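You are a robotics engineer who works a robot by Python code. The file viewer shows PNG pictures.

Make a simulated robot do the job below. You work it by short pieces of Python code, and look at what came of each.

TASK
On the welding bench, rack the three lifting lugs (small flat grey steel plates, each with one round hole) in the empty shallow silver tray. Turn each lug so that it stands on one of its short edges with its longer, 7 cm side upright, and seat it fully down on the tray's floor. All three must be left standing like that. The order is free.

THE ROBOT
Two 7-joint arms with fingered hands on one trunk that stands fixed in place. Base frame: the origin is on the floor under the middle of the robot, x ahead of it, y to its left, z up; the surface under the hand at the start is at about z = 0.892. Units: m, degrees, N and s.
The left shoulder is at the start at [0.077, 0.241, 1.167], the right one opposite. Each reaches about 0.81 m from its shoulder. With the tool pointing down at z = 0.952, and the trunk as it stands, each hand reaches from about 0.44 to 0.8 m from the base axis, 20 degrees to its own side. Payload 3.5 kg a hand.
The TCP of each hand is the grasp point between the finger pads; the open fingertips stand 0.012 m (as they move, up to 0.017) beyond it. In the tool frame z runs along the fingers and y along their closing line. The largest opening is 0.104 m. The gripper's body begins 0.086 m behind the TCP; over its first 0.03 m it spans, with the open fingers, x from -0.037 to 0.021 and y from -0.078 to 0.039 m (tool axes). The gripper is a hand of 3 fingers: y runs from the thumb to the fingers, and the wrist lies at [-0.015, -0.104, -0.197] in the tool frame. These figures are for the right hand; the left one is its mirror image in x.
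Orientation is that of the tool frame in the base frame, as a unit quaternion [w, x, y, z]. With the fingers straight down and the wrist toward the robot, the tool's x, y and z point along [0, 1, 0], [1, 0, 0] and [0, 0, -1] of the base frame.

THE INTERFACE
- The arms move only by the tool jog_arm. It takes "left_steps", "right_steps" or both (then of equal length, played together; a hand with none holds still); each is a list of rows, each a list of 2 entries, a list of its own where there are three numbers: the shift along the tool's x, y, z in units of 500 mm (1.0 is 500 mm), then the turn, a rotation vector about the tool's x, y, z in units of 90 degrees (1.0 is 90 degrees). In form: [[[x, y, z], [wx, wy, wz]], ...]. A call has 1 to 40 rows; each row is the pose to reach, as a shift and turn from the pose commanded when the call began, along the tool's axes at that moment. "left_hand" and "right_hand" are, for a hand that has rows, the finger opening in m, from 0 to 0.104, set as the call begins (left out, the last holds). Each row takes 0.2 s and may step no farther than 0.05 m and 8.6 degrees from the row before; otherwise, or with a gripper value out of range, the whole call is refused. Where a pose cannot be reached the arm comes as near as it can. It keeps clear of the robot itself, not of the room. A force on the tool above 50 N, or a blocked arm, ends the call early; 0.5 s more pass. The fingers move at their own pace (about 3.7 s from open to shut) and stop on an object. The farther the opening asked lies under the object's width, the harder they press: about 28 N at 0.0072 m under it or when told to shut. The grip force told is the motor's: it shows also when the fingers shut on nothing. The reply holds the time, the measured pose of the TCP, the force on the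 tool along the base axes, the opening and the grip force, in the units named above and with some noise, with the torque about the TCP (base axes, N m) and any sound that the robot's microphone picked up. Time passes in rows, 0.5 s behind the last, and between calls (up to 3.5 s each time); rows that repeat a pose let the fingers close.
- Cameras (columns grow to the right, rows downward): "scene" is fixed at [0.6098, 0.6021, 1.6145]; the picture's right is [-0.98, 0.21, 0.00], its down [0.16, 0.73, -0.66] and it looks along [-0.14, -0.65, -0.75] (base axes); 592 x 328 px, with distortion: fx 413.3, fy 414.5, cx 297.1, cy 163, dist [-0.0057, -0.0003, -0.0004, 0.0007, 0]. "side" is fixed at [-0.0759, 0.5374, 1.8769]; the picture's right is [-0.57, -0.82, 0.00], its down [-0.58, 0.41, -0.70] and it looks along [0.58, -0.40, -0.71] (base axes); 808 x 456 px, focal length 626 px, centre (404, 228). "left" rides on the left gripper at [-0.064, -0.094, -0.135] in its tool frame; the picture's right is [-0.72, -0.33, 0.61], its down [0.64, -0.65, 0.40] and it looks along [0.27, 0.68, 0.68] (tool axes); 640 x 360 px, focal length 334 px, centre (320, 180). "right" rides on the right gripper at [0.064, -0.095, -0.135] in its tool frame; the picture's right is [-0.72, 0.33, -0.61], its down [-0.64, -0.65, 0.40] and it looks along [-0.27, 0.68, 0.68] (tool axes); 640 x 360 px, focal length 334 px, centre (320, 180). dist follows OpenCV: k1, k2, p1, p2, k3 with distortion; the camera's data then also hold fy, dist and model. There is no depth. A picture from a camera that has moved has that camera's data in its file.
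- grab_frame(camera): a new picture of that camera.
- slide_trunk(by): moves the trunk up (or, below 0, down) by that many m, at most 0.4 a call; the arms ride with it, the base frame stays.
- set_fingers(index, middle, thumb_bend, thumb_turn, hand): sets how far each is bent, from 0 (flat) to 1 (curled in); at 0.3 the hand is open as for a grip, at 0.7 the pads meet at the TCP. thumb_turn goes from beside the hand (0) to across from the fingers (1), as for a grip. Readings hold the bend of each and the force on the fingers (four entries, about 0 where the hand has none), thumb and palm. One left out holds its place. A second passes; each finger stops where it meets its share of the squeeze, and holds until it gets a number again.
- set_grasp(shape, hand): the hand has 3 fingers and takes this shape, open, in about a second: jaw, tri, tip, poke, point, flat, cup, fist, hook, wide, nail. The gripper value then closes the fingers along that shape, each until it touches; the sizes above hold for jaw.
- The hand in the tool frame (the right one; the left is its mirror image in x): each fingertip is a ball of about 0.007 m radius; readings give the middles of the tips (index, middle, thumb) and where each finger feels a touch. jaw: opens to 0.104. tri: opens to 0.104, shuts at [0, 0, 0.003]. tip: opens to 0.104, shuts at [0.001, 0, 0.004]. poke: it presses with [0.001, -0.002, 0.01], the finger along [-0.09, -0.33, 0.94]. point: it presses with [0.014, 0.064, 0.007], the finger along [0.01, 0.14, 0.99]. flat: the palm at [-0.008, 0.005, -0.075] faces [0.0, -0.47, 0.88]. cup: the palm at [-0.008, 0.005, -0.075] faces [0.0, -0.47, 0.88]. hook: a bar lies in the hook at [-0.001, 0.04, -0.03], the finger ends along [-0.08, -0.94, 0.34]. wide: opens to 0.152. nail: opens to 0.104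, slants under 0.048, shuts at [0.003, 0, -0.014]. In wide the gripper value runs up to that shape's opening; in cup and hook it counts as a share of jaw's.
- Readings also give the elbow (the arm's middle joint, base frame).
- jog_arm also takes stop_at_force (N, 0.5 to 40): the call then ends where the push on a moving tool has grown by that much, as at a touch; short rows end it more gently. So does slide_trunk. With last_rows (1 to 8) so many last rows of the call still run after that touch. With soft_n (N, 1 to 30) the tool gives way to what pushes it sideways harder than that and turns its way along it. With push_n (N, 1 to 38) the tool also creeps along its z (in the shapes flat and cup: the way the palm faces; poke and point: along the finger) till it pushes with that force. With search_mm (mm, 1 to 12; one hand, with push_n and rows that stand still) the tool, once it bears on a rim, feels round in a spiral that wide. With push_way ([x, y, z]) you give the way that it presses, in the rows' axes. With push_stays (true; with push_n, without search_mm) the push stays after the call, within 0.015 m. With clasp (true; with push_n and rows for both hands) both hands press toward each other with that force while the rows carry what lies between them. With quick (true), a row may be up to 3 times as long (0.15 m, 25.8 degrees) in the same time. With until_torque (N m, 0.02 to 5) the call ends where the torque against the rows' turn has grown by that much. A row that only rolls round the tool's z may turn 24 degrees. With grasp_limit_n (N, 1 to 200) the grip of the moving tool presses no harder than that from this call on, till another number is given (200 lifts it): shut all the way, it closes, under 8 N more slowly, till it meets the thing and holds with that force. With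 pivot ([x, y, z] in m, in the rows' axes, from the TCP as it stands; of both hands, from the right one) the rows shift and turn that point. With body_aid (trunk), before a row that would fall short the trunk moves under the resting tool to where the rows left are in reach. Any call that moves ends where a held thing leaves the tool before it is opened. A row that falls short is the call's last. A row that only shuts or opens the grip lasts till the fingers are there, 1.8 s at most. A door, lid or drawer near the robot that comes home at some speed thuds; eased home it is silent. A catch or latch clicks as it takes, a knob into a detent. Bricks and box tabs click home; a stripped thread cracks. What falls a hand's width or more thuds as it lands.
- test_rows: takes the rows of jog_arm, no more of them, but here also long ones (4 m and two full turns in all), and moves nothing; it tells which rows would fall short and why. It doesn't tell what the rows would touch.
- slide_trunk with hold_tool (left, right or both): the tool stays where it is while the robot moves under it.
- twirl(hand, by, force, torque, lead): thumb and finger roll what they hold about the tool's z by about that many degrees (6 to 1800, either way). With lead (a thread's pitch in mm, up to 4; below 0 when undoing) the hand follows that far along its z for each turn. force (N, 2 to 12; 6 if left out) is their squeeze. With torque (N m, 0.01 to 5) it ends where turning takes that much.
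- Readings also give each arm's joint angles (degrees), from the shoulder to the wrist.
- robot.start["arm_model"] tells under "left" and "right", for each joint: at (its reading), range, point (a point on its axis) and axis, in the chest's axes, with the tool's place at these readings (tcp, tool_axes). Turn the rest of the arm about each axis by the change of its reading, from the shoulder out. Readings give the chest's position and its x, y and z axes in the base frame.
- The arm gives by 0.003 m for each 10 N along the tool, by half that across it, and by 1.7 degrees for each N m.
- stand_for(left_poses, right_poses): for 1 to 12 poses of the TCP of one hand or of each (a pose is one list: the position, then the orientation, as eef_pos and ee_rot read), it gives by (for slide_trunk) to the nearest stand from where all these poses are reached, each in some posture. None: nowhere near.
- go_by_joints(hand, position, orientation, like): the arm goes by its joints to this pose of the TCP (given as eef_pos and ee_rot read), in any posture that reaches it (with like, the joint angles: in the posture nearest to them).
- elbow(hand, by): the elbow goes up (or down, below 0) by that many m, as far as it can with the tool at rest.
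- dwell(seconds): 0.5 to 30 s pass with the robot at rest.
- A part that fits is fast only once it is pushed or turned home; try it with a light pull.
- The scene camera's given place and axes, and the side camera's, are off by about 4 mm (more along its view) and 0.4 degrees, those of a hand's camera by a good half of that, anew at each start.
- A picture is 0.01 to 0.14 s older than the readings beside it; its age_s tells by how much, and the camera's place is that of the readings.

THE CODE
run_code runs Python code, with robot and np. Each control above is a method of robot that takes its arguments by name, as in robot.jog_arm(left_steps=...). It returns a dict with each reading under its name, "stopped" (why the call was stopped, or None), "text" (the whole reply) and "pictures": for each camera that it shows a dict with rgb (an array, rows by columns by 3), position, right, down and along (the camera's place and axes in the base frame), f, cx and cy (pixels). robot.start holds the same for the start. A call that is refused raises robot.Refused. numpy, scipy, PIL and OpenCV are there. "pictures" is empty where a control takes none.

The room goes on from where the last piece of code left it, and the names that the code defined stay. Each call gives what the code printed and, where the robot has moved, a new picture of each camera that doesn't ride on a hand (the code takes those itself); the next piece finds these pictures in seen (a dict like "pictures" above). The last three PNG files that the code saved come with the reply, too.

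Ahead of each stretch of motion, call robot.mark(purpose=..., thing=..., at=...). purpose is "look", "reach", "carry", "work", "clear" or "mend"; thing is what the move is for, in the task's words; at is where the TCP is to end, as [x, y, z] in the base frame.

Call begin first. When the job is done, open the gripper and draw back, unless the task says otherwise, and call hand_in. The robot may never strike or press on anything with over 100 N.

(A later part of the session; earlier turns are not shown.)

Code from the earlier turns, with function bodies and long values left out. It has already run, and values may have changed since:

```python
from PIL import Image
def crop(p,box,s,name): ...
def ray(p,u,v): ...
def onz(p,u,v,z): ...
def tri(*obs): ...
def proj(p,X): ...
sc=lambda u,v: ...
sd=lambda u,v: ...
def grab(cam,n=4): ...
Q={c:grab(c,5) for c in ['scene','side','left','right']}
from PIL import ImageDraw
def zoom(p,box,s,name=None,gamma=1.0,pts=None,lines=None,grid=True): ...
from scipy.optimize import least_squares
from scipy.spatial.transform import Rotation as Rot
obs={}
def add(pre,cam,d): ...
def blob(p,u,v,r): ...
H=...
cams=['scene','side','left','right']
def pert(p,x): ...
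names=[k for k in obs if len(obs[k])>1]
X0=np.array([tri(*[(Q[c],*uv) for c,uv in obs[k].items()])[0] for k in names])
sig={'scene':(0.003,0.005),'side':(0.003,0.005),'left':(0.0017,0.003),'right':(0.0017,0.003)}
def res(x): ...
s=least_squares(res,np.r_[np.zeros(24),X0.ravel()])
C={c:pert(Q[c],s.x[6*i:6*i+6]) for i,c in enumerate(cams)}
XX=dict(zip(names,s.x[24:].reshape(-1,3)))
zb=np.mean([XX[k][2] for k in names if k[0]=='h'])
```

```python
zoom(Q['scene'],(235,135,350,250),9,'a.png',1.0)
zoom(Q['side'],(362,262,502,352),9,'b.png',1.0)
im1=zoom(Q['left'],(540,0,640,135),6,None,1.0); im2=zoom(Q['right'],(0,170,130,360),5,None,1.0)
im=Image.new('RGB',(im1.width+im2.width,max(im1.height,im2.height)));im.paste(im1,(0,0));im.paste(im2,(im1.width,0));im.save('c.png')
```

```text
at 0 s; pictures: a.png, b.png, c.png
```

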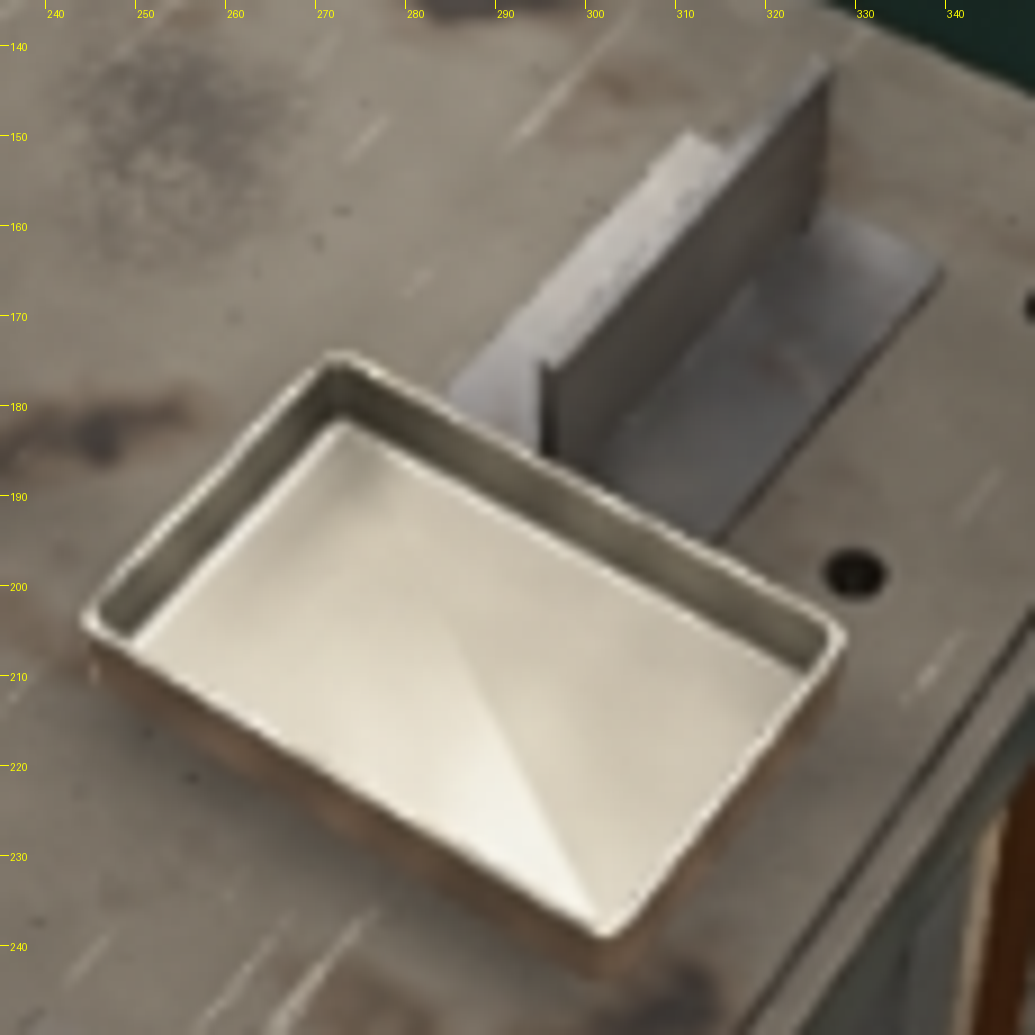

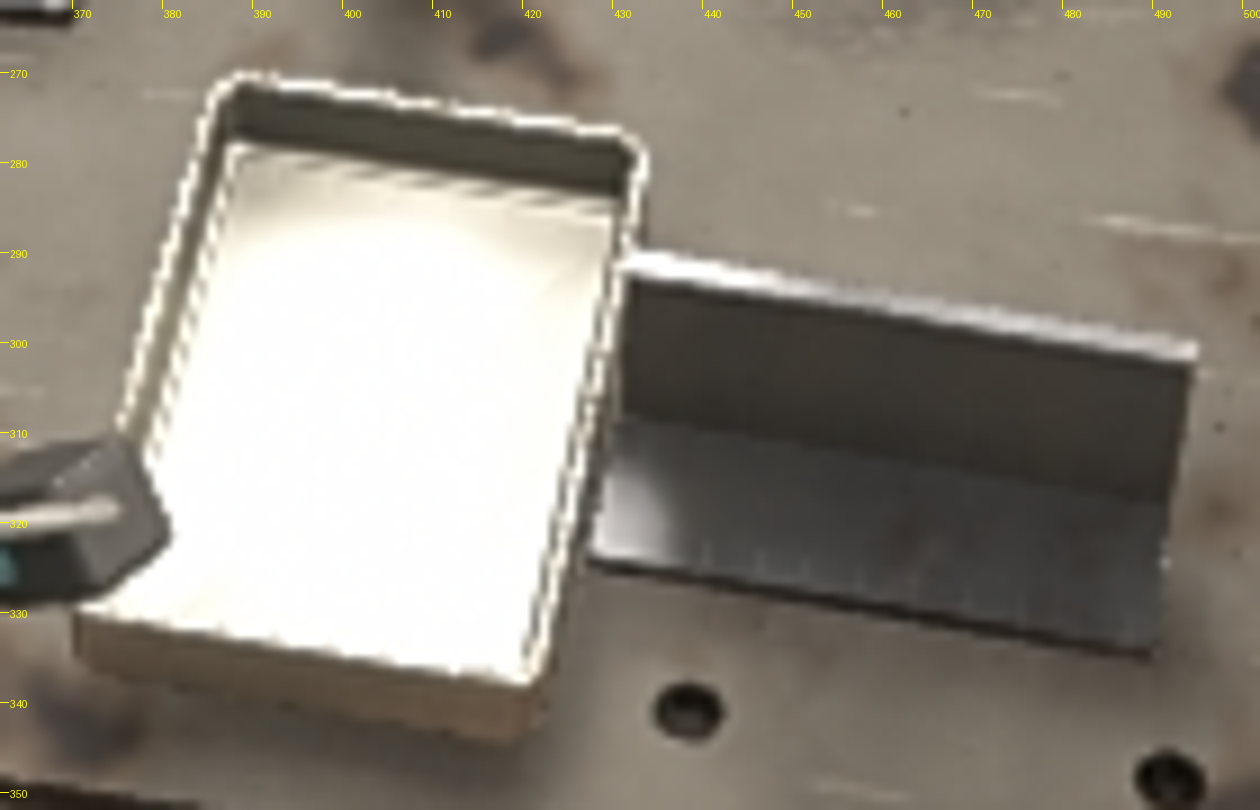

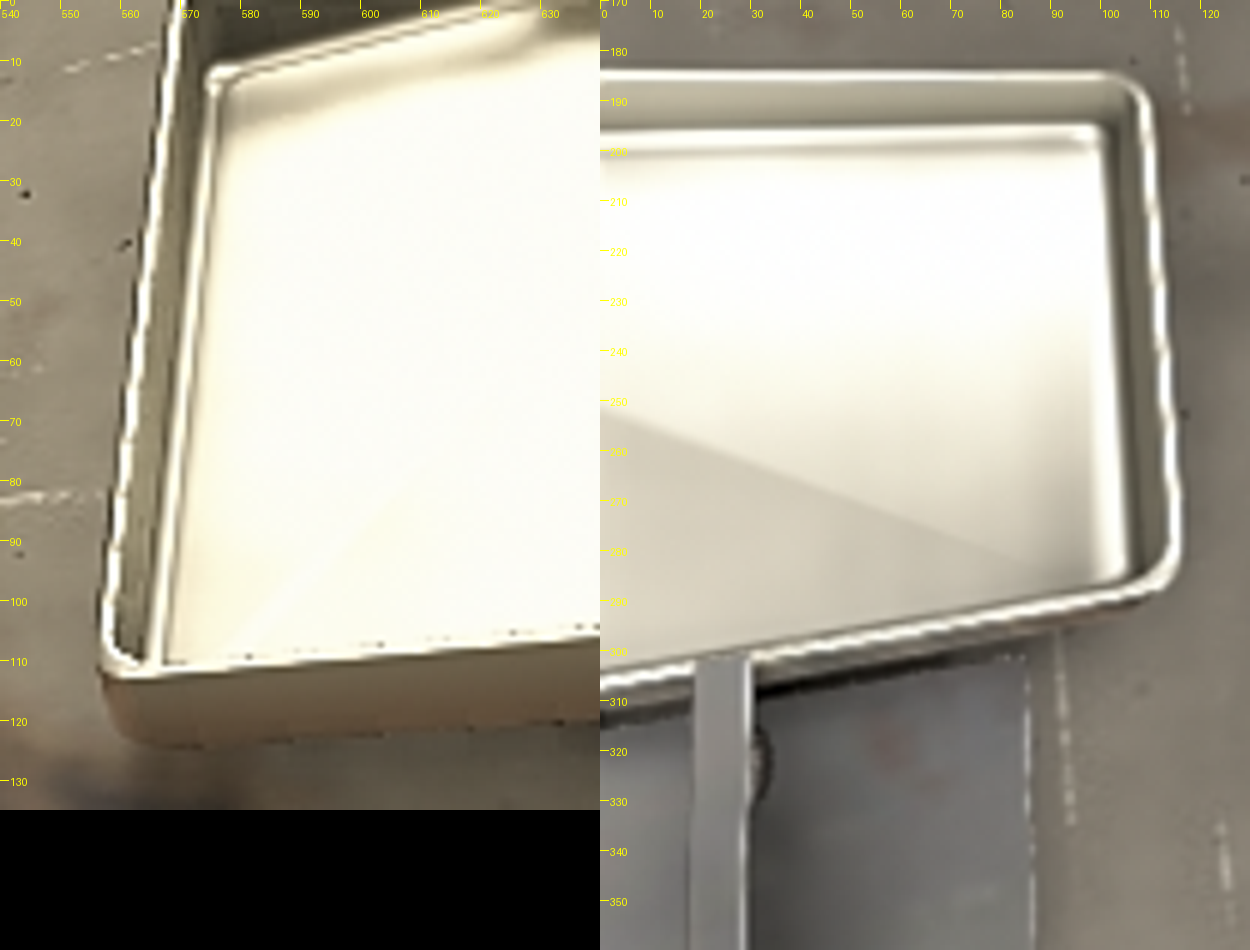

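```python
# bench axes
dv=np.mean([XX[k+'BFL']-XX[k+'BNL'] for k in 'ABC'],0);dv[2]=0;dv/=np.linalg.norm(dv)
print('yaw lugs',np.degrees(np.arctan2(dv[1],dv[0])), 'holes',np.degrees(np.arctan2(*(XX['h8']-XX['h9'])[1::-1])))
# tray rim lines: side -> list of (cam,u,v)
L={'L':[('scene',255,210.4),('scene',295,235.2),('side',383.6,280),('side',376.6,305),('right',10,185),('right',95,185),('left',567.6,10),('left',558,100)],
   'R':[('scene',280,178.2),('scene',322,201.3),('side',432.3,286),('side',422.3,333),('right',5,306.5),('right',100,290)],
   'F':[('scene',250,197),('scene',267,179),('side',392,270.8),('side',428,276.3),('right',110,200),('right',114.5,270)],
   'N':[('scene',325,211),('scene',307,234.3),('side',378,330.6),('side',417,337.2),('left',570,111.7),('left',635,106)]}
def rr(x):
    c=x[:2];a=x[2];d=np.array([np.cos(a),np.sin(a)]);n=np.array([-d[1],d[0]]);r=[]
    for k,l in L.items():
        for cam,u,v in l:
            q=onz(C[cam],u,v,x[5])[:2]-c
            r.append({'L':q@n-x[4]/2,'R':q@n+x[4]/2,'F':q@d-x[3]/2,'N':q@d+x[3]/2}[k])
    return np.array(r)*1000
t=least_squares(rr,[0.53,0.11,-0.8,0.15,0.1,0.915]);print(t.x,np.degrees(t.x[2]),np.round(t.fun,1))
TC=np.r_[t.x[:2],0];D=np.array([np.cos(t.x[2]),np.sin(t.x[2]),0]);N=np.array([-D[1],D[0],0]);Z=np.array([0,0,1.])
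dn=lambda X:np.array([(X-TC)@D,(X-TC)@N,X[2]])
for nm,o in [('web end',[(C['scene'],296.6,176),(C['side'],431.3,292.3),(C['right'],19,301.5)]),('web end2',[(C['scene'],327.3,142.3),(C['side'],494.8,302)]),('flange',[(C['scene'],339.8,164.5),(C['side'],490,334)]),
  ('floorFL',[(C['side'],387.7,277.8),(C['left'],574.5,11.3),(C['right'],100,195)]),('floorFR',[(C['scene'],273,181.5),(C['right'],105.5,285)])]:
    X,e=tri(*o);print(nm,dn(X),np.round(e,4))
# lug model fit
def lugpts(Lb=0.070,Lt=0.054,Hh=0.06,T=0.016):
    return {a+b+c:np.array([(Lt if a=='T' else Lb)/2*(1 if b=='F' else -1),T/2*(1 if c=='L' else -1),Hh if a=='T' else 0]) for a in 'TB' for b in 'NF' for c in 'LR'}
def rl(x):
    M=lugpts(*x[9:13]);r=[]
    for i,k in enumerate('ABC'):
        R=Rot.from_euler('z',x[3*i+2]).as_matrix();c=np.r_[x[3*i:3*i+2],x[13]]
        for m,q in M.items():
            for cam,uv in obs.get(k+m,{}).items(): r+=list(proj(C[cam],c+R@q)[0]-uv)
    return np.array(r)
f=least_squares(rl,[.665,.005,-.8,.623,.232,-.8,.673,.267,-.8,.07,.054,.06,.016,.89]);print(f.x,np.degrees(f.x[[2,5,8]]),f.fun.std())
LUG={k:(np.r_[f.x[3*i:3*i+2],f.x[13]],Rot.from_euler('z',f.x[3*i+2]).as_matrix()) for i,k in enumerate('ABC')}
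for k in LUG: print(k,dn(LUG[k][0]))
def onface(k,cam,u,v,side):
    c,R=LUG[k];o,d=ray(C[cam],u,v);o=R.T@(o-c);d=R.T@d
    return o+d*(side*f.x[12]/2-o[1])/d[1]
print('C hole',[onface('C','left',*uv,-1)[[0,2]] for uv in [(415,75.8),(416.5,95.7),(411,84),(420.3,88),(418.8,79.5),(412.3,92)]])
print('A hole',[onface('A','right',*uv,-1)[[0,2]] for uv in [(196.5,209),(220.8,204.8),(209,203),(208,211)]])
print('A hole',[onface('A','scene',*uv,1)[[0,2]] for uv in [(210,173.5),(219,179.5),(216,174),(213,179),(212,171.8),(217,181.3)]])
```

```text
yaw lugs -45.659145436040006 holes 44.92403425191358
[ 0.5322  0.1072 -0.8137  0.1478  0.098   0.9138] -46.62357283753419 [-0.4  0.6  0.4 -0.  -1.  -0.5  1.  -0.2  0.4  0.1  0.6  0.3 -0.8 -0.5
 -0.3  0.1  0.5  0.5 -0.4 -0.4 -0.3 -0.9  0.3  0.   0.4  0.5]
web end [ 0.0104 -0.0526  0.9457] [0.0005 0.0005 0.0002]
web end2 [ 0.0107 -0.1726  0.9453] [0.0001 0.0001]
flange [-0.0266 -0.1724  0.8944] [0.0001 0.0001]
floorFL [0.0685 0.0457 0.8971] [0.0002 0.0007 0.0007]
floorFR [ 0.0686 -0.0434  0.8962] [0.0003 0.0003]
[ 0.6647  0.0058 -0.7772  0.6227  0.2323 -0.7819  0.6724  0.268  -0.776
  0.0687  0.0546  0.0579  0.0169  0.8912] [-44.5324 -44.8019 -44.4629] 0.23768965355968735
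A [0.1647 0.0267 0.8912]
B [-0.0288  0.1518  0.8912]
C [-0.0206  0.2124  0.8912]
C hole [array([0.0106, 0.0403]), array([-0.0106,  0.0262]), array([-0.0059,  0.0452]), array([0.0052, 0.021 ]), array([0.0129, 0.0293]), array([-0.0131,  0.038 ])]
A hole [array([-0.0128,  0.0299]), array([0.0117, 0.0383]), array([-0.0055,  0.0469]), array([0.0042, 0.0197])]
A hole [array([0.0128, 0.0357]), array([-0.0116,  0.0315]), array([-0.006 ,  0.0462]), array([0.0074, 0.0205]), array([0.005 , 0.0464]), array([-0.0038,  0.0201])]
at 0 s; pictures: none, as the robot has not moved
```

```python
S0=robot.start
def q2R(q): return Rot.from_quat([q[1],q[2],q[3],q[0]]).as_matrix()
def R2q(R): q=Rot.from_matrix(R).as_quat(); return [q[3],q[0],q[1],q[2]]
def fk(side,q,rd=S0):
    m=S0['arm_model'][side];R=np.eye(3);t=np.zeros(3);pts=[];axs=[]
    for i in range(7):
        a=np.array(m['axis'][i]);a=a/np.linalg.norm(a);p=np.array(m['point'][i])
        pts.append(R@p+t);axs.append(R@a)
        Ri=Rot.from_rotvec(a*np.radians(q[i]-m['at'][i])).as_matrix()
        t=R@(p-Ri@p)+t;R=R@Ri
    Rc=np.array(rd['chest axes']).T;pc=np.array(rd['chest position'])
    return pc+Rc@(R@m['tcp']+t),Rc@R@np.array(m['tool_axes']).T,np.array(pts)@Rc.T+pc,np.array(axs)@Rc.T
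def circ(c,a,r,n=24):
    a=a/np.linalg.norm(a);e=np.cross(a,[.3,.5,.8]);e/=np.linalg.norm(e);g=np.cross(a,e)
    th=np.linspace(0,2*np.pi,n+1);return c+r*(np.outer(np.cos(th),e)+np.outer(np.sin(th),g))
def poly(p,X):
    U=proj(p,X);return [(U[i],U[i+1]) for i in range(len(U)-1)]
for side,cam,box,s_,nm in [('left','scene',(340,110,592,300),5,'a.png'),('right','side',(420,70,620,220),6,'b.png'),('left','side',(240,270,400,400),6,'c.png')]:
    p,R,pts,axs=fk(side,S0[side+'_joint angles']);print(p,pts[5],R.T@axs[6])
    a=axs[6]*np.sign(axs[6]@R[:,2]);ls=[]
    for l,r in [(0.05,0.04),(0.08,0.035),(0.11,0.03)]: ls+=poly(C[cam],circ(pts[5]+a*l,a,r))
    for l in (-0.04,0.04): ls+=poly(C[cam],circ(pts[5]+axs[5]*l,axs[5],0.04))
    zoom(C[cam],box,s_,nm,0.8,pts=proj(C[cam],p+np.array(S0[side+'_fingertips'])@R.T),lines=ls)
```

```text
[0.422  0.378  1.1106] [0.3175 0.3931 1.3078] [-0.     -0.6018 -0.7987]
[ 0.5599 -0.0351  1.1286] [ 0.4554 -0.0503  1.3258] [-0.      0.6018  0.7987]
[0.422  0.378  1.1106] [0.3175 0.3931 1.3078] [-0.     -0.6018 -0.7987]
at 0 s; pictures: a.png, b.png, c.png
```

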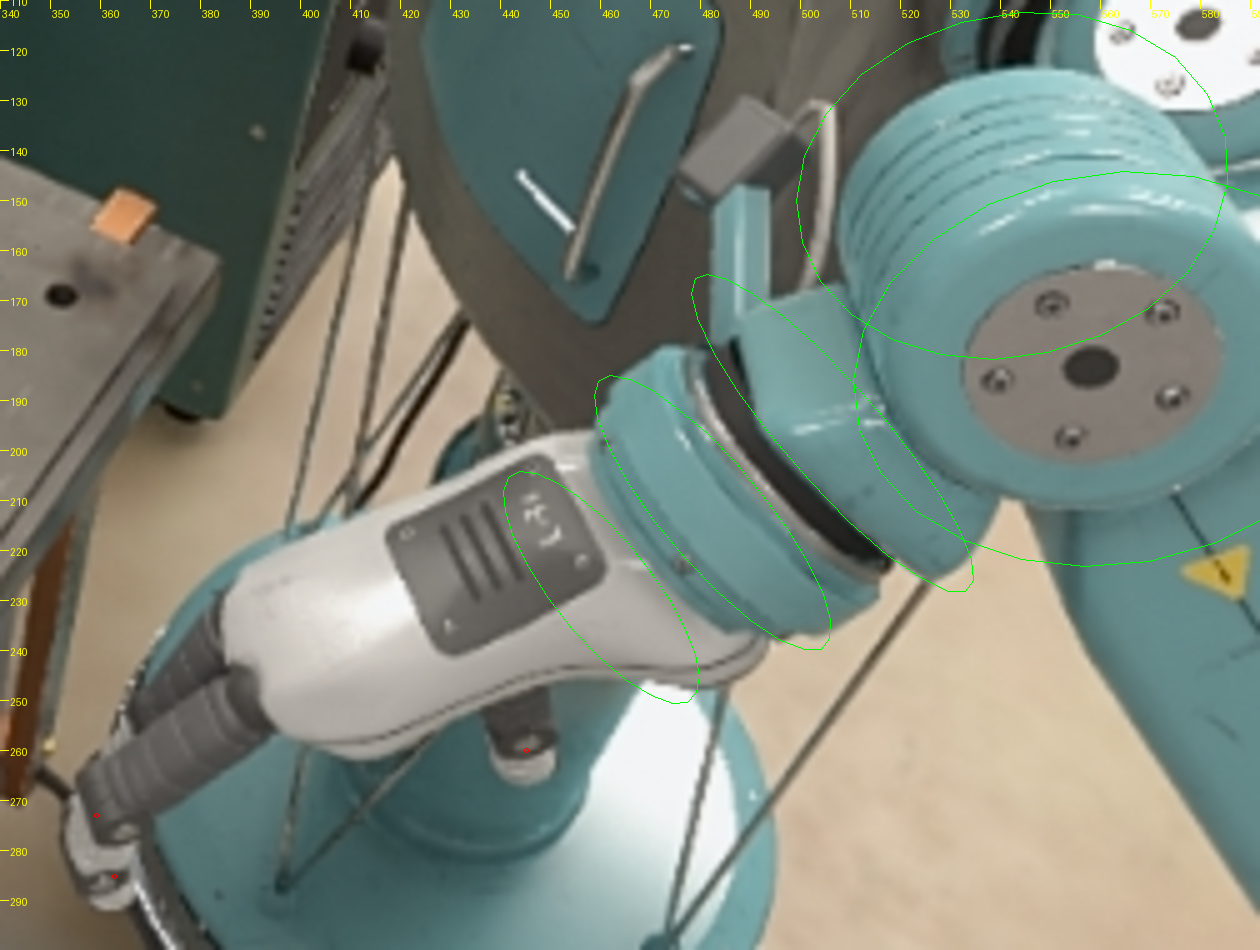

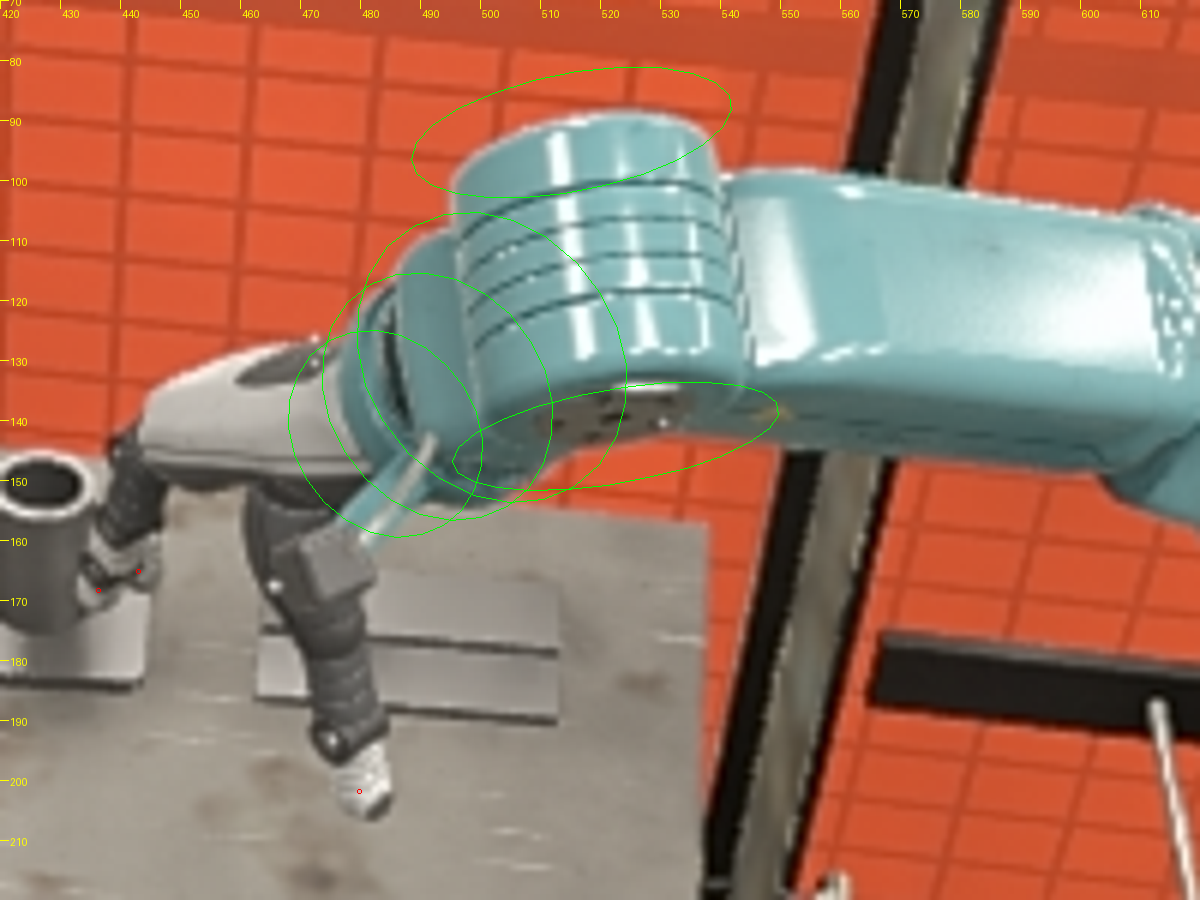

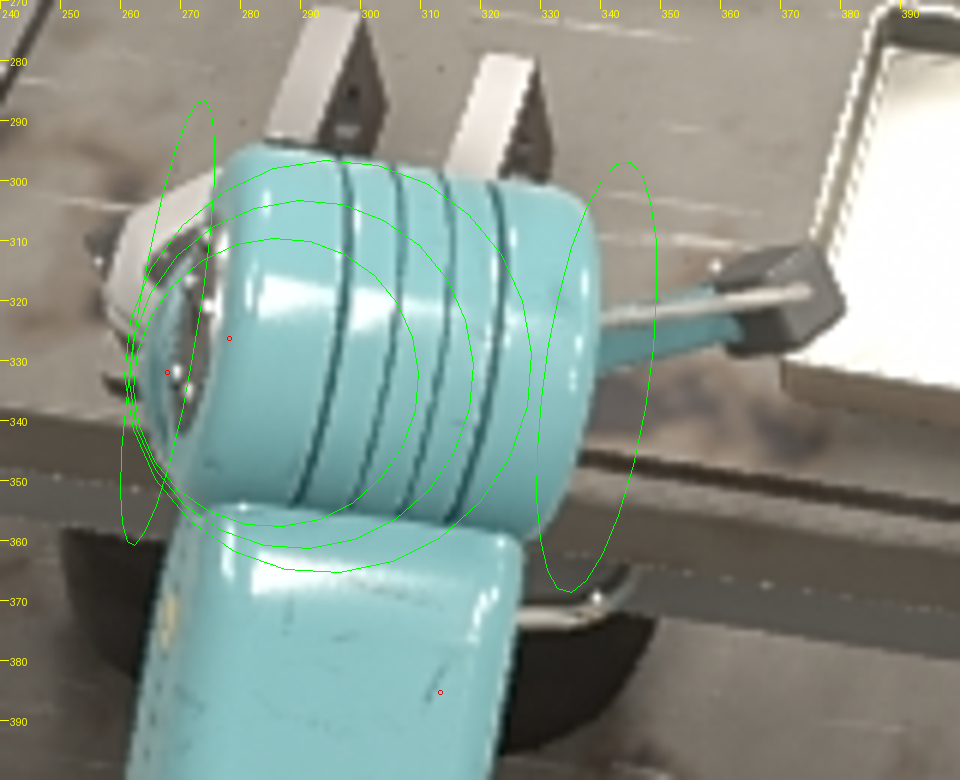

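```python
from scipy.spatial.transform import Slerp
from scipy.interpolate import CubicSpline
ZB=0.8912
def pickpose(c,R,th=50,g=(0.021,0.0215)):
    d,n=R[:,0],R[:,1];t=np.radians(th)
    z=np.sin(t)*d-np.cos(t)*Z;Rt=np.c_[np.cross(n,z),n,z]
    return c-d*g[0]+Z*g[1]-0.0035*z,Rt
ROT=90+np.degrees(np.arctan2(0.0075,0.058))
def placeR(th=50):
    t=np.radians(ROT-th);z=np.sin(t)*N-np.cos(t)*Z;return np.c_[np.cross(D,z),D,z]
def torows(p0,R0,poses):
    return [[list(map(float,R0.T@(p-p0)/0.5)),list(map(float,Rot.from_matrix(R0.T@R).as_rotvec()/(np.pi/2)))] for p,R in poses]
def ease(n,a=0.25):
    t=np.linspace(0,1,2001);v=np.minimum(1,np.minimum(t,1-t)/a);v=v*v*(3-2*v)*0.85+0.15;s=np.cumsum(v);s=(s-s[0])/(s[-1]-s[0])
    return np.interp(np.arange(1,n+1)/n,t,s)
def bez(cp,s):
    cp=[np.array(c,float) for c in cp]
    while len(cp)>1: cp=[a*(1-s)+b*s for a,b in zip(cp[:-1],cp[1:])]
    return cp[0]
def path(cp,R0,R1,n,r0=0,r1=1):
    ss=np.linspace(0,1,400);pp=np.array([bez(cp,s) for s in ss]);al=np.r_[0,np.cumsum(np.linalg.norm(np.diff(pp,axis=0),axis=1))]+ss*1e-9;al/=al[-1]
    sl=Slerp([0,1],Rot.from_matrix([R0,R1]));e=np.r_[0,ease(200)];out=[]
    for i,s in enumerate(ease(n)):
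        tt=np.clip(((i+1)/n-r0)/(r1-r0),0,1)
        out.append((bez(cp,np.interp(s,al,ss)),sl(min(1,np.interp(tt,np.linspace(0,1,201),e))).as_matrix()))
    return out
def maxstep(p0,R0,poses):
    a=[(p0,R0)]+poses
    return max(np.linalg.norm(b[0]-c[0]) for b,c in zip(a,a[1:])),max(np.degrees(Rot.from_matrix(b[1].T@c[1]).magnitude()) for b,c in zip(a,a[1:]))
ax=np.array([0,.6018,.7987]);W=np.array([0.015,-0.104,-0.197])
SPH=[(W,0.047),(W+ax*0.045,0.038),(W+ax*0.08,0.037),(W+ax*0.11,0.035),(W+ax*.15+[-.008,0,0],0.028),(np.array([-0.066,-0.1,-0.141]),0.018),(np.array([-0.04,-0.085,-0.14]),0.015),(np.array([0,-0.035,-0.07]),0.022)]
def boxd(X,lo,hi): q=dn(X);return np.linalg.norm(np.maximum(0,np.maximum(np.array(lo)-q,q-np.array(hi))))
BOX={'web':([.009,-.173,.89],[.018,-.052,.946]),'tray':([-.075,-.05,.89],[.075,.05,.915]),'B':([-.065,.143,.89],[.007,.161,.95]),'C':([-.056,.203,.89],[.015,.222,.95])}
def clear(poses,keys=None):
    return {k:round(min(boxd(p+R@c,*BOX[k])-r for p,R in poses for c,r in SPH),4) for k in (keys or BOX)}
cmd={s:(np.array(S0[s+'_eef_pos']),q2R(S0[s+'_ee_rot'])) for s in('left','right')}
for th in (45,48,50,55):
    print(th,clear([pickpose(*LUG['A'],th)]),clear([pickpose(*LUG['B'],th)]),[clear([(TC+D*dd+Z*0.95,placeR(th))],['web']) for dd in (.05,0,-.05)])
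TH=48
pA,RA=pickpose(*LUG['A'],TH)
seq=[(pA-RA[:,2]*0.05,RA),(pA,RA),(pA+Z*0.07,RA),(TC+D*.05+Z*1.0,placeR(TH)),(TC+D*.05+Z*0.95,placeR(TH))]
for k,dd in(('B',0),('C',-.05)):
    p,R=pickpose(*LUG[k],TH);seq+=[(p-R[:,2]*.05,R),(p,R),(TC+D*dd+Z*1.0,placeR(TH)),(TC+D*dd+Z*0.95,placeR(TH))]
print(robot.test_rows(left_steps=torows(*cmd['left'],seq[:9]))['text'])
print(robot.test_rows(left_steps=torows(*cmd['left'],seq[9:]))['text'])
pr=np.array([0.47,-0.27,1.13])
print(robot.test_rows(right_steps=torows(*cmd['right'],[(pr,cmd['right'][1])]))['text'])
```

```text
45 {'web': np.float64(0.0225), 'tray': np.float64(0.0224), 'B': np.float64(0.1256), 'C': np.float64(0.177)} {'web': np.float64(0.1717), 'tray': np.float64(0.0633), 'B': np.float64(0.0212), 'C': np.float64(0.0606)} [{'web': np.float64(0.0247)}, {'web': np.float64(0.0331)}, {'web': np.float64(0.0642)}]
48 {'web': np.float64(0.0159), 'tray': np.float64(0.0187), 'B': np.float64(0.1241), 'C': np.float64(0.176)} {'web': np.float64(0.1743), 'tray': np.float64(0.0625), 'B': np.float64(0.0229), 'C': np.float64(0.0618)} [{'web': np.float64(0.0276)}, {'web': np.float64(0.0358)}, {'web': np.float64(0.066)}]
50 {'web': np.float64(0.0115), 'tray': np.float64(0.0163), 'B': np.float64(0.1232), 'C': np.float64(0.1754)} {'web': np.float64(0.1761), 'tray': np.float64(0.062), 'B': np.float64(0.024), 'C': np.float64(0.0627)} [{'web': np.float64(0.0294)}, {'web': np.float64(0.0375)}, {'web': np.float64(0.0672)}]
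55 {'web': np.float64(0.001), 'tray': np.float64(0.0103), 'B': np.float64(0.1214), 'C': np.float64(0.1742)} {'web': np.float64(0.1804), 'tray': np.float64(0.0608), 'B': np.float64(0.0271), 'C': np.float64(0.0649)} [{'web': np.float64(0.0339)}, {'web': np.float64(0.0418)}, {'web': np.float64(0.0702)}]
every row is in reach
left fingertips at the last pose, as now bent (base frame): [[0.572, 0.064, 0.943], [0.581, 0.072, 0.956], [0.494, 0.151, 0.948]]
every row is in reach
left fingertips at the last pose, as now bent (base frame): [[0.538, 0.101, 0.943], [0.547, 0.108, 0.956], [0.46, 0.188, 0.948]]
every row is in reach
right fingertips at the last pose, as now bent (base frame): [[0.529, -0.264, 1.126], [0.53, -0.281, 1.125], [0.412, -0.27, 1.127]]
at 0 s; pictures: scene, side
```

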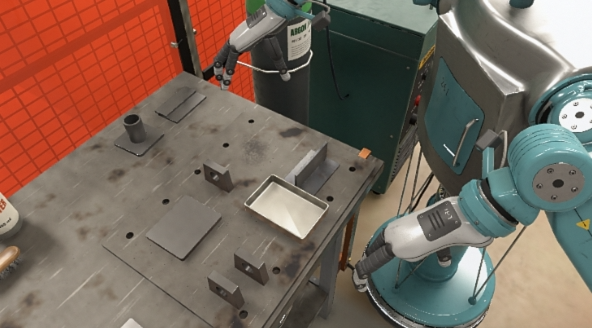

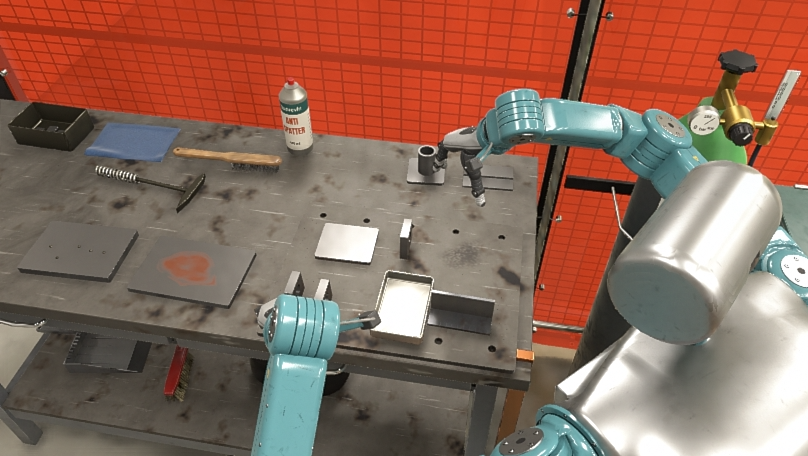

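```python
for z in (0.4,0.6,0.8,1.0): print('scene cyl',onz(C['scene'],279,40,z))
for z in (0.8,0.9,1.0,1.1,1.2,1.3,1.4): print('side valve',onz(C['side'],737,62,z),'reg',onz(C['side'],742,132,z),'shoulder',onz(C['side'],712,135,z))
pre=pA-RA[:,2]*0.045
p0,R0=cmd['left']
lp=path([p0,p0+[0.05,-0.12,-0.01],pre-RA[:,2]*0.10,pre],R0,RA,18,0,0.9)
pr=np.array([0.53,-0.22,1.14]);q0,Q0=cmd['right']
rp=path([q0,pr],Q0,Q0,12);rp+= [rp[-1]]*6
print(maxstep(p0,R0,lp),maxstep(q0,Q0,rp),clear(lp))
print(robot.test_rows(left_steps=torows(p0,R0,lp),right_steps=torows(q0,Q0,rp))['text'])
print(np.array([dn(p) for p,R in lp]))
```

```text
scene cyl [ 0.3143 -1.3067  0.4   ]
scene cyl [ 0.3634 -0.9916  0.6   ]
scene cyl [ 0.4124 -0.6765  0.8   ]
scene cyl [ 0.4615 -0.3614  1.    ]
side valve [ 0.7792 -1.4038  0.8   ] reg [ 0.5443 -1.0818  0.8   ] shoulder [ 0.5849 -1.0001  0.8   ]
side valve [ 0.6998 -1.2236  0.9   ] reg [ 0.4866 -0.9315  0.9   ] shoulder [ 0.5235 -0.8573  0.9   ]
side valve [ 0.6203 -1.0434  1.    ] reg [ 0.429  -0.7812  1.    ] shoulder [ 0.4621 -0.7146  1.    ]
side valve [ 0.5409 -0.8632  1.1   ] reg [ 0.3713 -0.6308  1.1   ] shoulder [ 0.4006 -0.5718  1.1   ]
side valve [ 0.4614 -0.683   1.2   ] reg [ 0.3136 -0.4805  1.2   ] shoulder [ 0.3392 -0.4291  1.2   ]
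side valve [ 0.382  -0.5028  1.3   ] reg [ 0.256  -0.3302  1.3   ] shoulder [ 0.2778 -0.2864  1.3   ]
side valve [ 0.3025 -0.3226  1.4   ] reg [ 0.1983 -0.1799  1.4   ] shoulder [ 0.2164 -0.1436  1.4   ]
(np.float64(0.03028916902823711), np.float64(5.110322241579971)) (np.float64(0.019829981974303627), np.float64(1.90833280887811e-14)) {'web': np.float64(0.0356), 'tray': np.float64(0.0486), 'B': np.float64(0.118), 'C': np.float64(0.1732)}
every row is in reach
left fingertips at the last pose, as now bent (base frame): [[0.67, 0.083, 0.948], [0.664, 0.091, 0.934], [0.585, 0.003, 0.943]]
right fingertips at the last pose, as now bent (base frame): [[0.589, -0.214, 1.136], [0.59, -0.231, 1.135], [0.472, -0.22, 1.137]]
[[-0.2673  0.1044  1.1097]
 [-0.2567  0.1005  1.1085]
 [-0.2384  0.0942  1.1057]
 [-0.2133  0.086   1.1006]
 [-0.1853  0.0775  1.0934]
 [-0.1573  0.0696  1.0849]
 [-0.1295  0.0623  1.0753]
 [-0.1019  0.0556  1.0648]
 [-0.0746  0.0493  1.0534]
 [-0.0475  0.0436  1.0411]
 [-0.0207  0.0385  1.028 ]
 [ 0.0058  0.0339  1.014 ]
 [ 0.0319  0.03    0.9991]
 [ 0.0573  0.027   0.9832]
 [ 0.0793  0.0252  0.968 ]
 [ 0.0948  0.0245  0.9561]
 [ 0.1035  0.0245  0.9489]
 [ 0.1077  0.0246  0.9452]]
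at 0 s; pictures: scene, side
```

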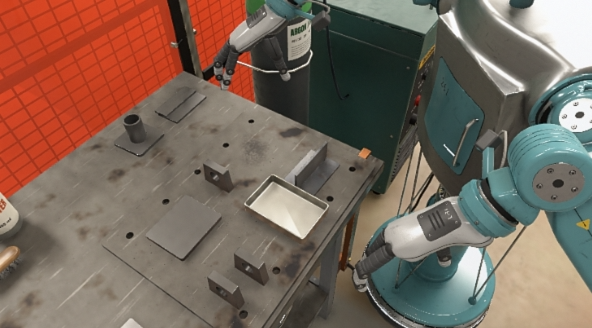

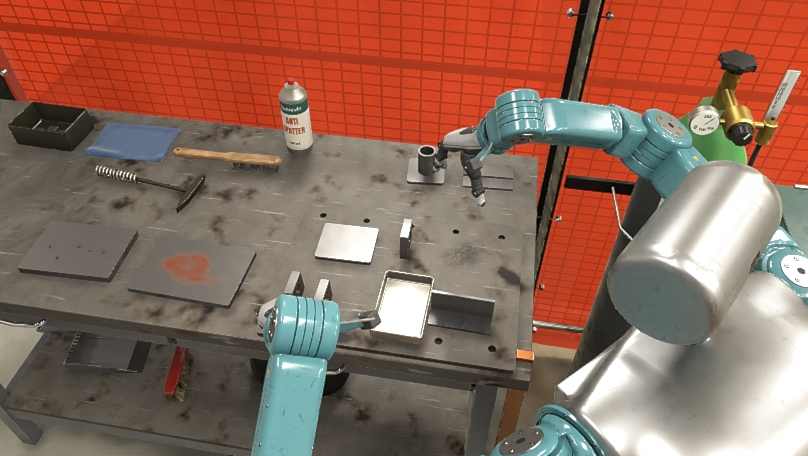

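```python
pr=np.array([0.60,-0.14,1.19])
rp=path([q0,pr],Q0,Q0,12);rp+= [rp[-1]]*6
def go(poses,hand=None,rposes=None,show=True,**kw):
    global last
    a=dict(left_steps=torows(*cmd['left'],poses))
    if hand is not None: a['left_hand']=hand
    if rposes is not None: a['right_steps']=torows(*cmd['right'],rposes)
    r=robot.jog_arm(**a,**kw);last=r
    if r['stopped'] or 'push_n' in kw or 'soft_n' in kw: cmd['left']=(np.array(r['left_eef_pos']),q2R(r['left_ee_rot']))
    else:
        cmd['left']=poses[-1]
        if rposes is not None: cmd['right']=rposes[-1]
    if show:
        print('stopped',r['stopped'],'clock',r['clock'],'target',poses[-1][0],'rot err',np.degrees(Rot.from_matrix(poses[-1][1].T@q2R(r['left_ee_rot'])).as_rotvec()))
        print('\n'.join(l for l in r['text'].split('\n') if not l.startswith('right_')))
    return r
tt=robot.test_rows(left_steps=torows(p0,R0,lp),right_steps=torows(q0,Q0,rp))['text'];print(tt)
def lugedges(c,R):
    M=lugpts(0.0692,0.0546,0.058,0.017);E=[]
    for a in M:
        for b in M:
            if a<b and sum(x!=y for x,y in zip(a,b))==1: E.append(np.array([c+R@M[a],c+R@M[b]]))
    for s_ in(-1,1): E.append(circ(c+R@[0,s_*0.0085,0.0335],R[:,1],0.0135))
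    return E
def ovl(p,lugs): return sum([poly(p,e) for l in lugs for e in lugedges(*l)],[])
def cg(cam,n=3):
    p=grab(cam,n)
    if cam in('scene','side'): q=dict(C[cam]);q['rgb']=p['rgb'];return q
    return p
if tt.startswith('every row'):
    robot.mark(purpose='reach',thing='first lifting lug',at=list(map(float,pA)))
    r=go(lp,0.046,rp)
    h1=cg('left');zoom(h1,(0,0,640,360),2,'a.png',0.8,lines=ovl(h1,[LUG['A']]),grid=False)
```

```text
every row is in reach
left fingertips at the last pose, as now bent (base frame): [[0.67, 0.083, 0.948], [0.664, 0.091, 0.934], [0.585, 0.003, 0.943]]
right fingertips at the last pose, as now bent (base frame): [[0.659, -0.134, 1.186], [0.66, -0.151, 1.185], [0.542, -0.14, 1.187]]
stopped None clock 4.0 target [0.624  0.0458 0.9452] rot err [-0.173   0.2106 -0.2476]
clock: 4.0
left_eef_pos: [0.626, 0.0458, 0.9436]
left_ee_rot: [0.375, 0.344, 0.847, -0.153]
left_ft_force: [0.4, 0.1, 0.7]
left_ft_torque: [0.01, 0.01, -0.01]
left_finger_gap: 0.0467
left_gripper_force: 0.0
left_shape: jaw
left_bend: [0.52, 0.53, 0.51, 1.0]
left_finger forces: [0.0, 0.0, 0.0, 0.0, 0.0, 0.0]
left_fingertips: [[-0.0062, 0.0294, 0.0038], [0.0108, 0.0302, 0.0027], [0.0, -0.031, 0.0024]]
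left_joint angles: [52.3, 14.7, -50.5, 102.0, -2.6, -82.4, 114.5]
left_elbow: [0.2966, 0.2967, 0.9658]
left joints allow a turn about the tool's z of: [360.0, -100.0]
right joints allow a turn about the tool's z of: [80.0, -30.0]
trunk travel left (down, up): [-0.264, 0.49]
chest position: [0.0561, -0.0002, 1.1702]
chest axes: [[0.9874, 0.0, -0.158], [0.0, 1.0, 0.0001], [0.158, -0.0001, 0.9874]]
at 4 s; pictures: scene, side, a.png
```

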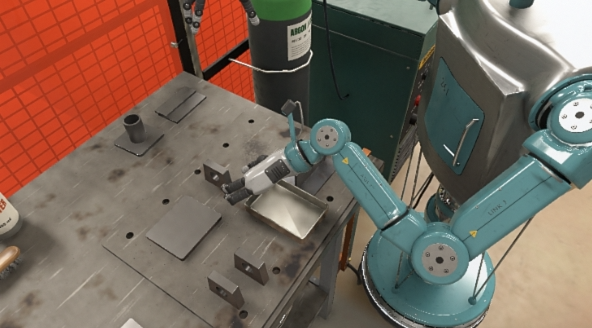

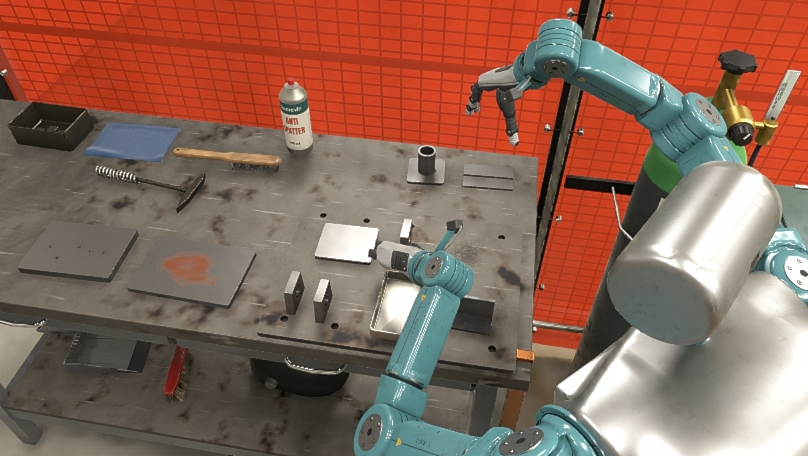

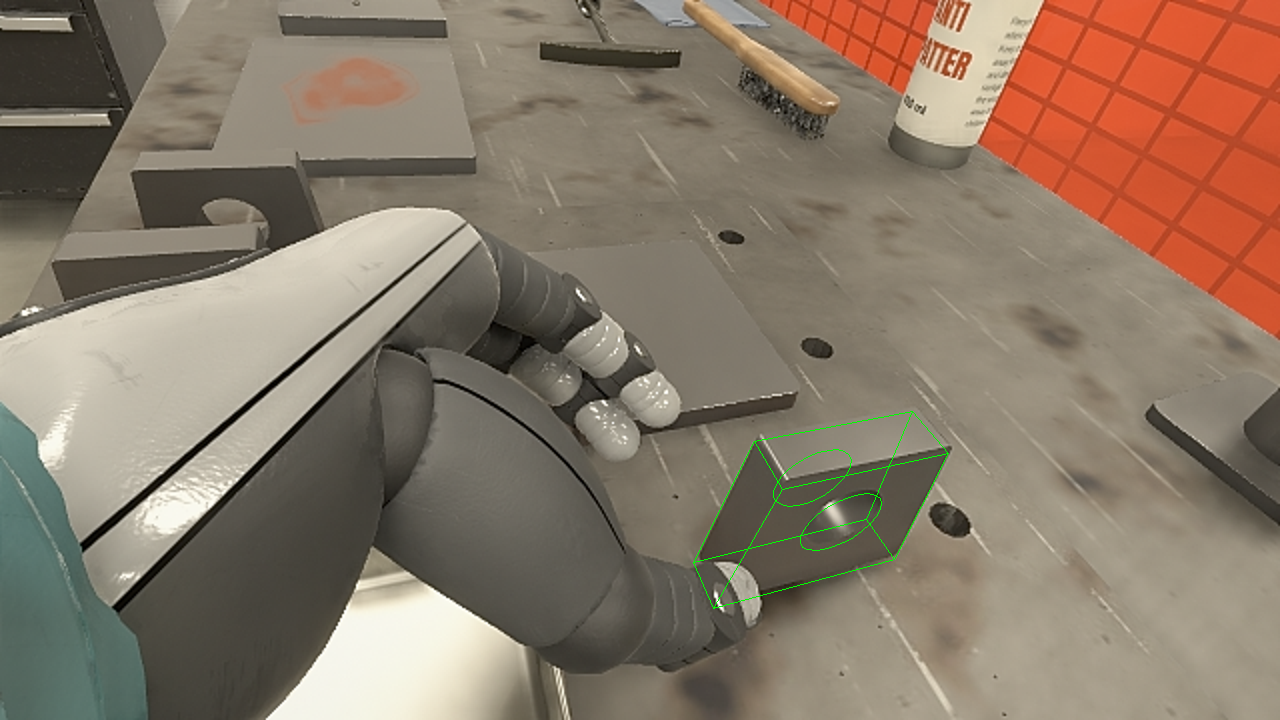

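```python
r=robot.grab_frame(camera='left');print(r['text']); print(r.keys())
print(h1['position'],h1['along'])
pc,Rc=np.array(last['left_eef_pos']),q2R(last['left_ee_rot'])
zoom(h1,(275,170,495,320),6,'a.png',0.7,pts=proj(h1,pc+np.array(last['left_fingertips'])@Rc.T))
s1=cg('scene');zoom(s1,(190,110,340,230),8,'b.png',0.8,pts=proj(s1,pc+np.array(last['left_fingertips'])@Rc.T))
zoom(h1,(15,60,175,160),8,'c.png',0.7)
```

```text
taken
dict_keys(['stopped', 'text', 'taken', 'pictures'])
[0.5178 0.0187 1.0831] [ 0.7104  0.2638 -0.6524]
at 4 s; pictures: a.png, b.png, c.png
```

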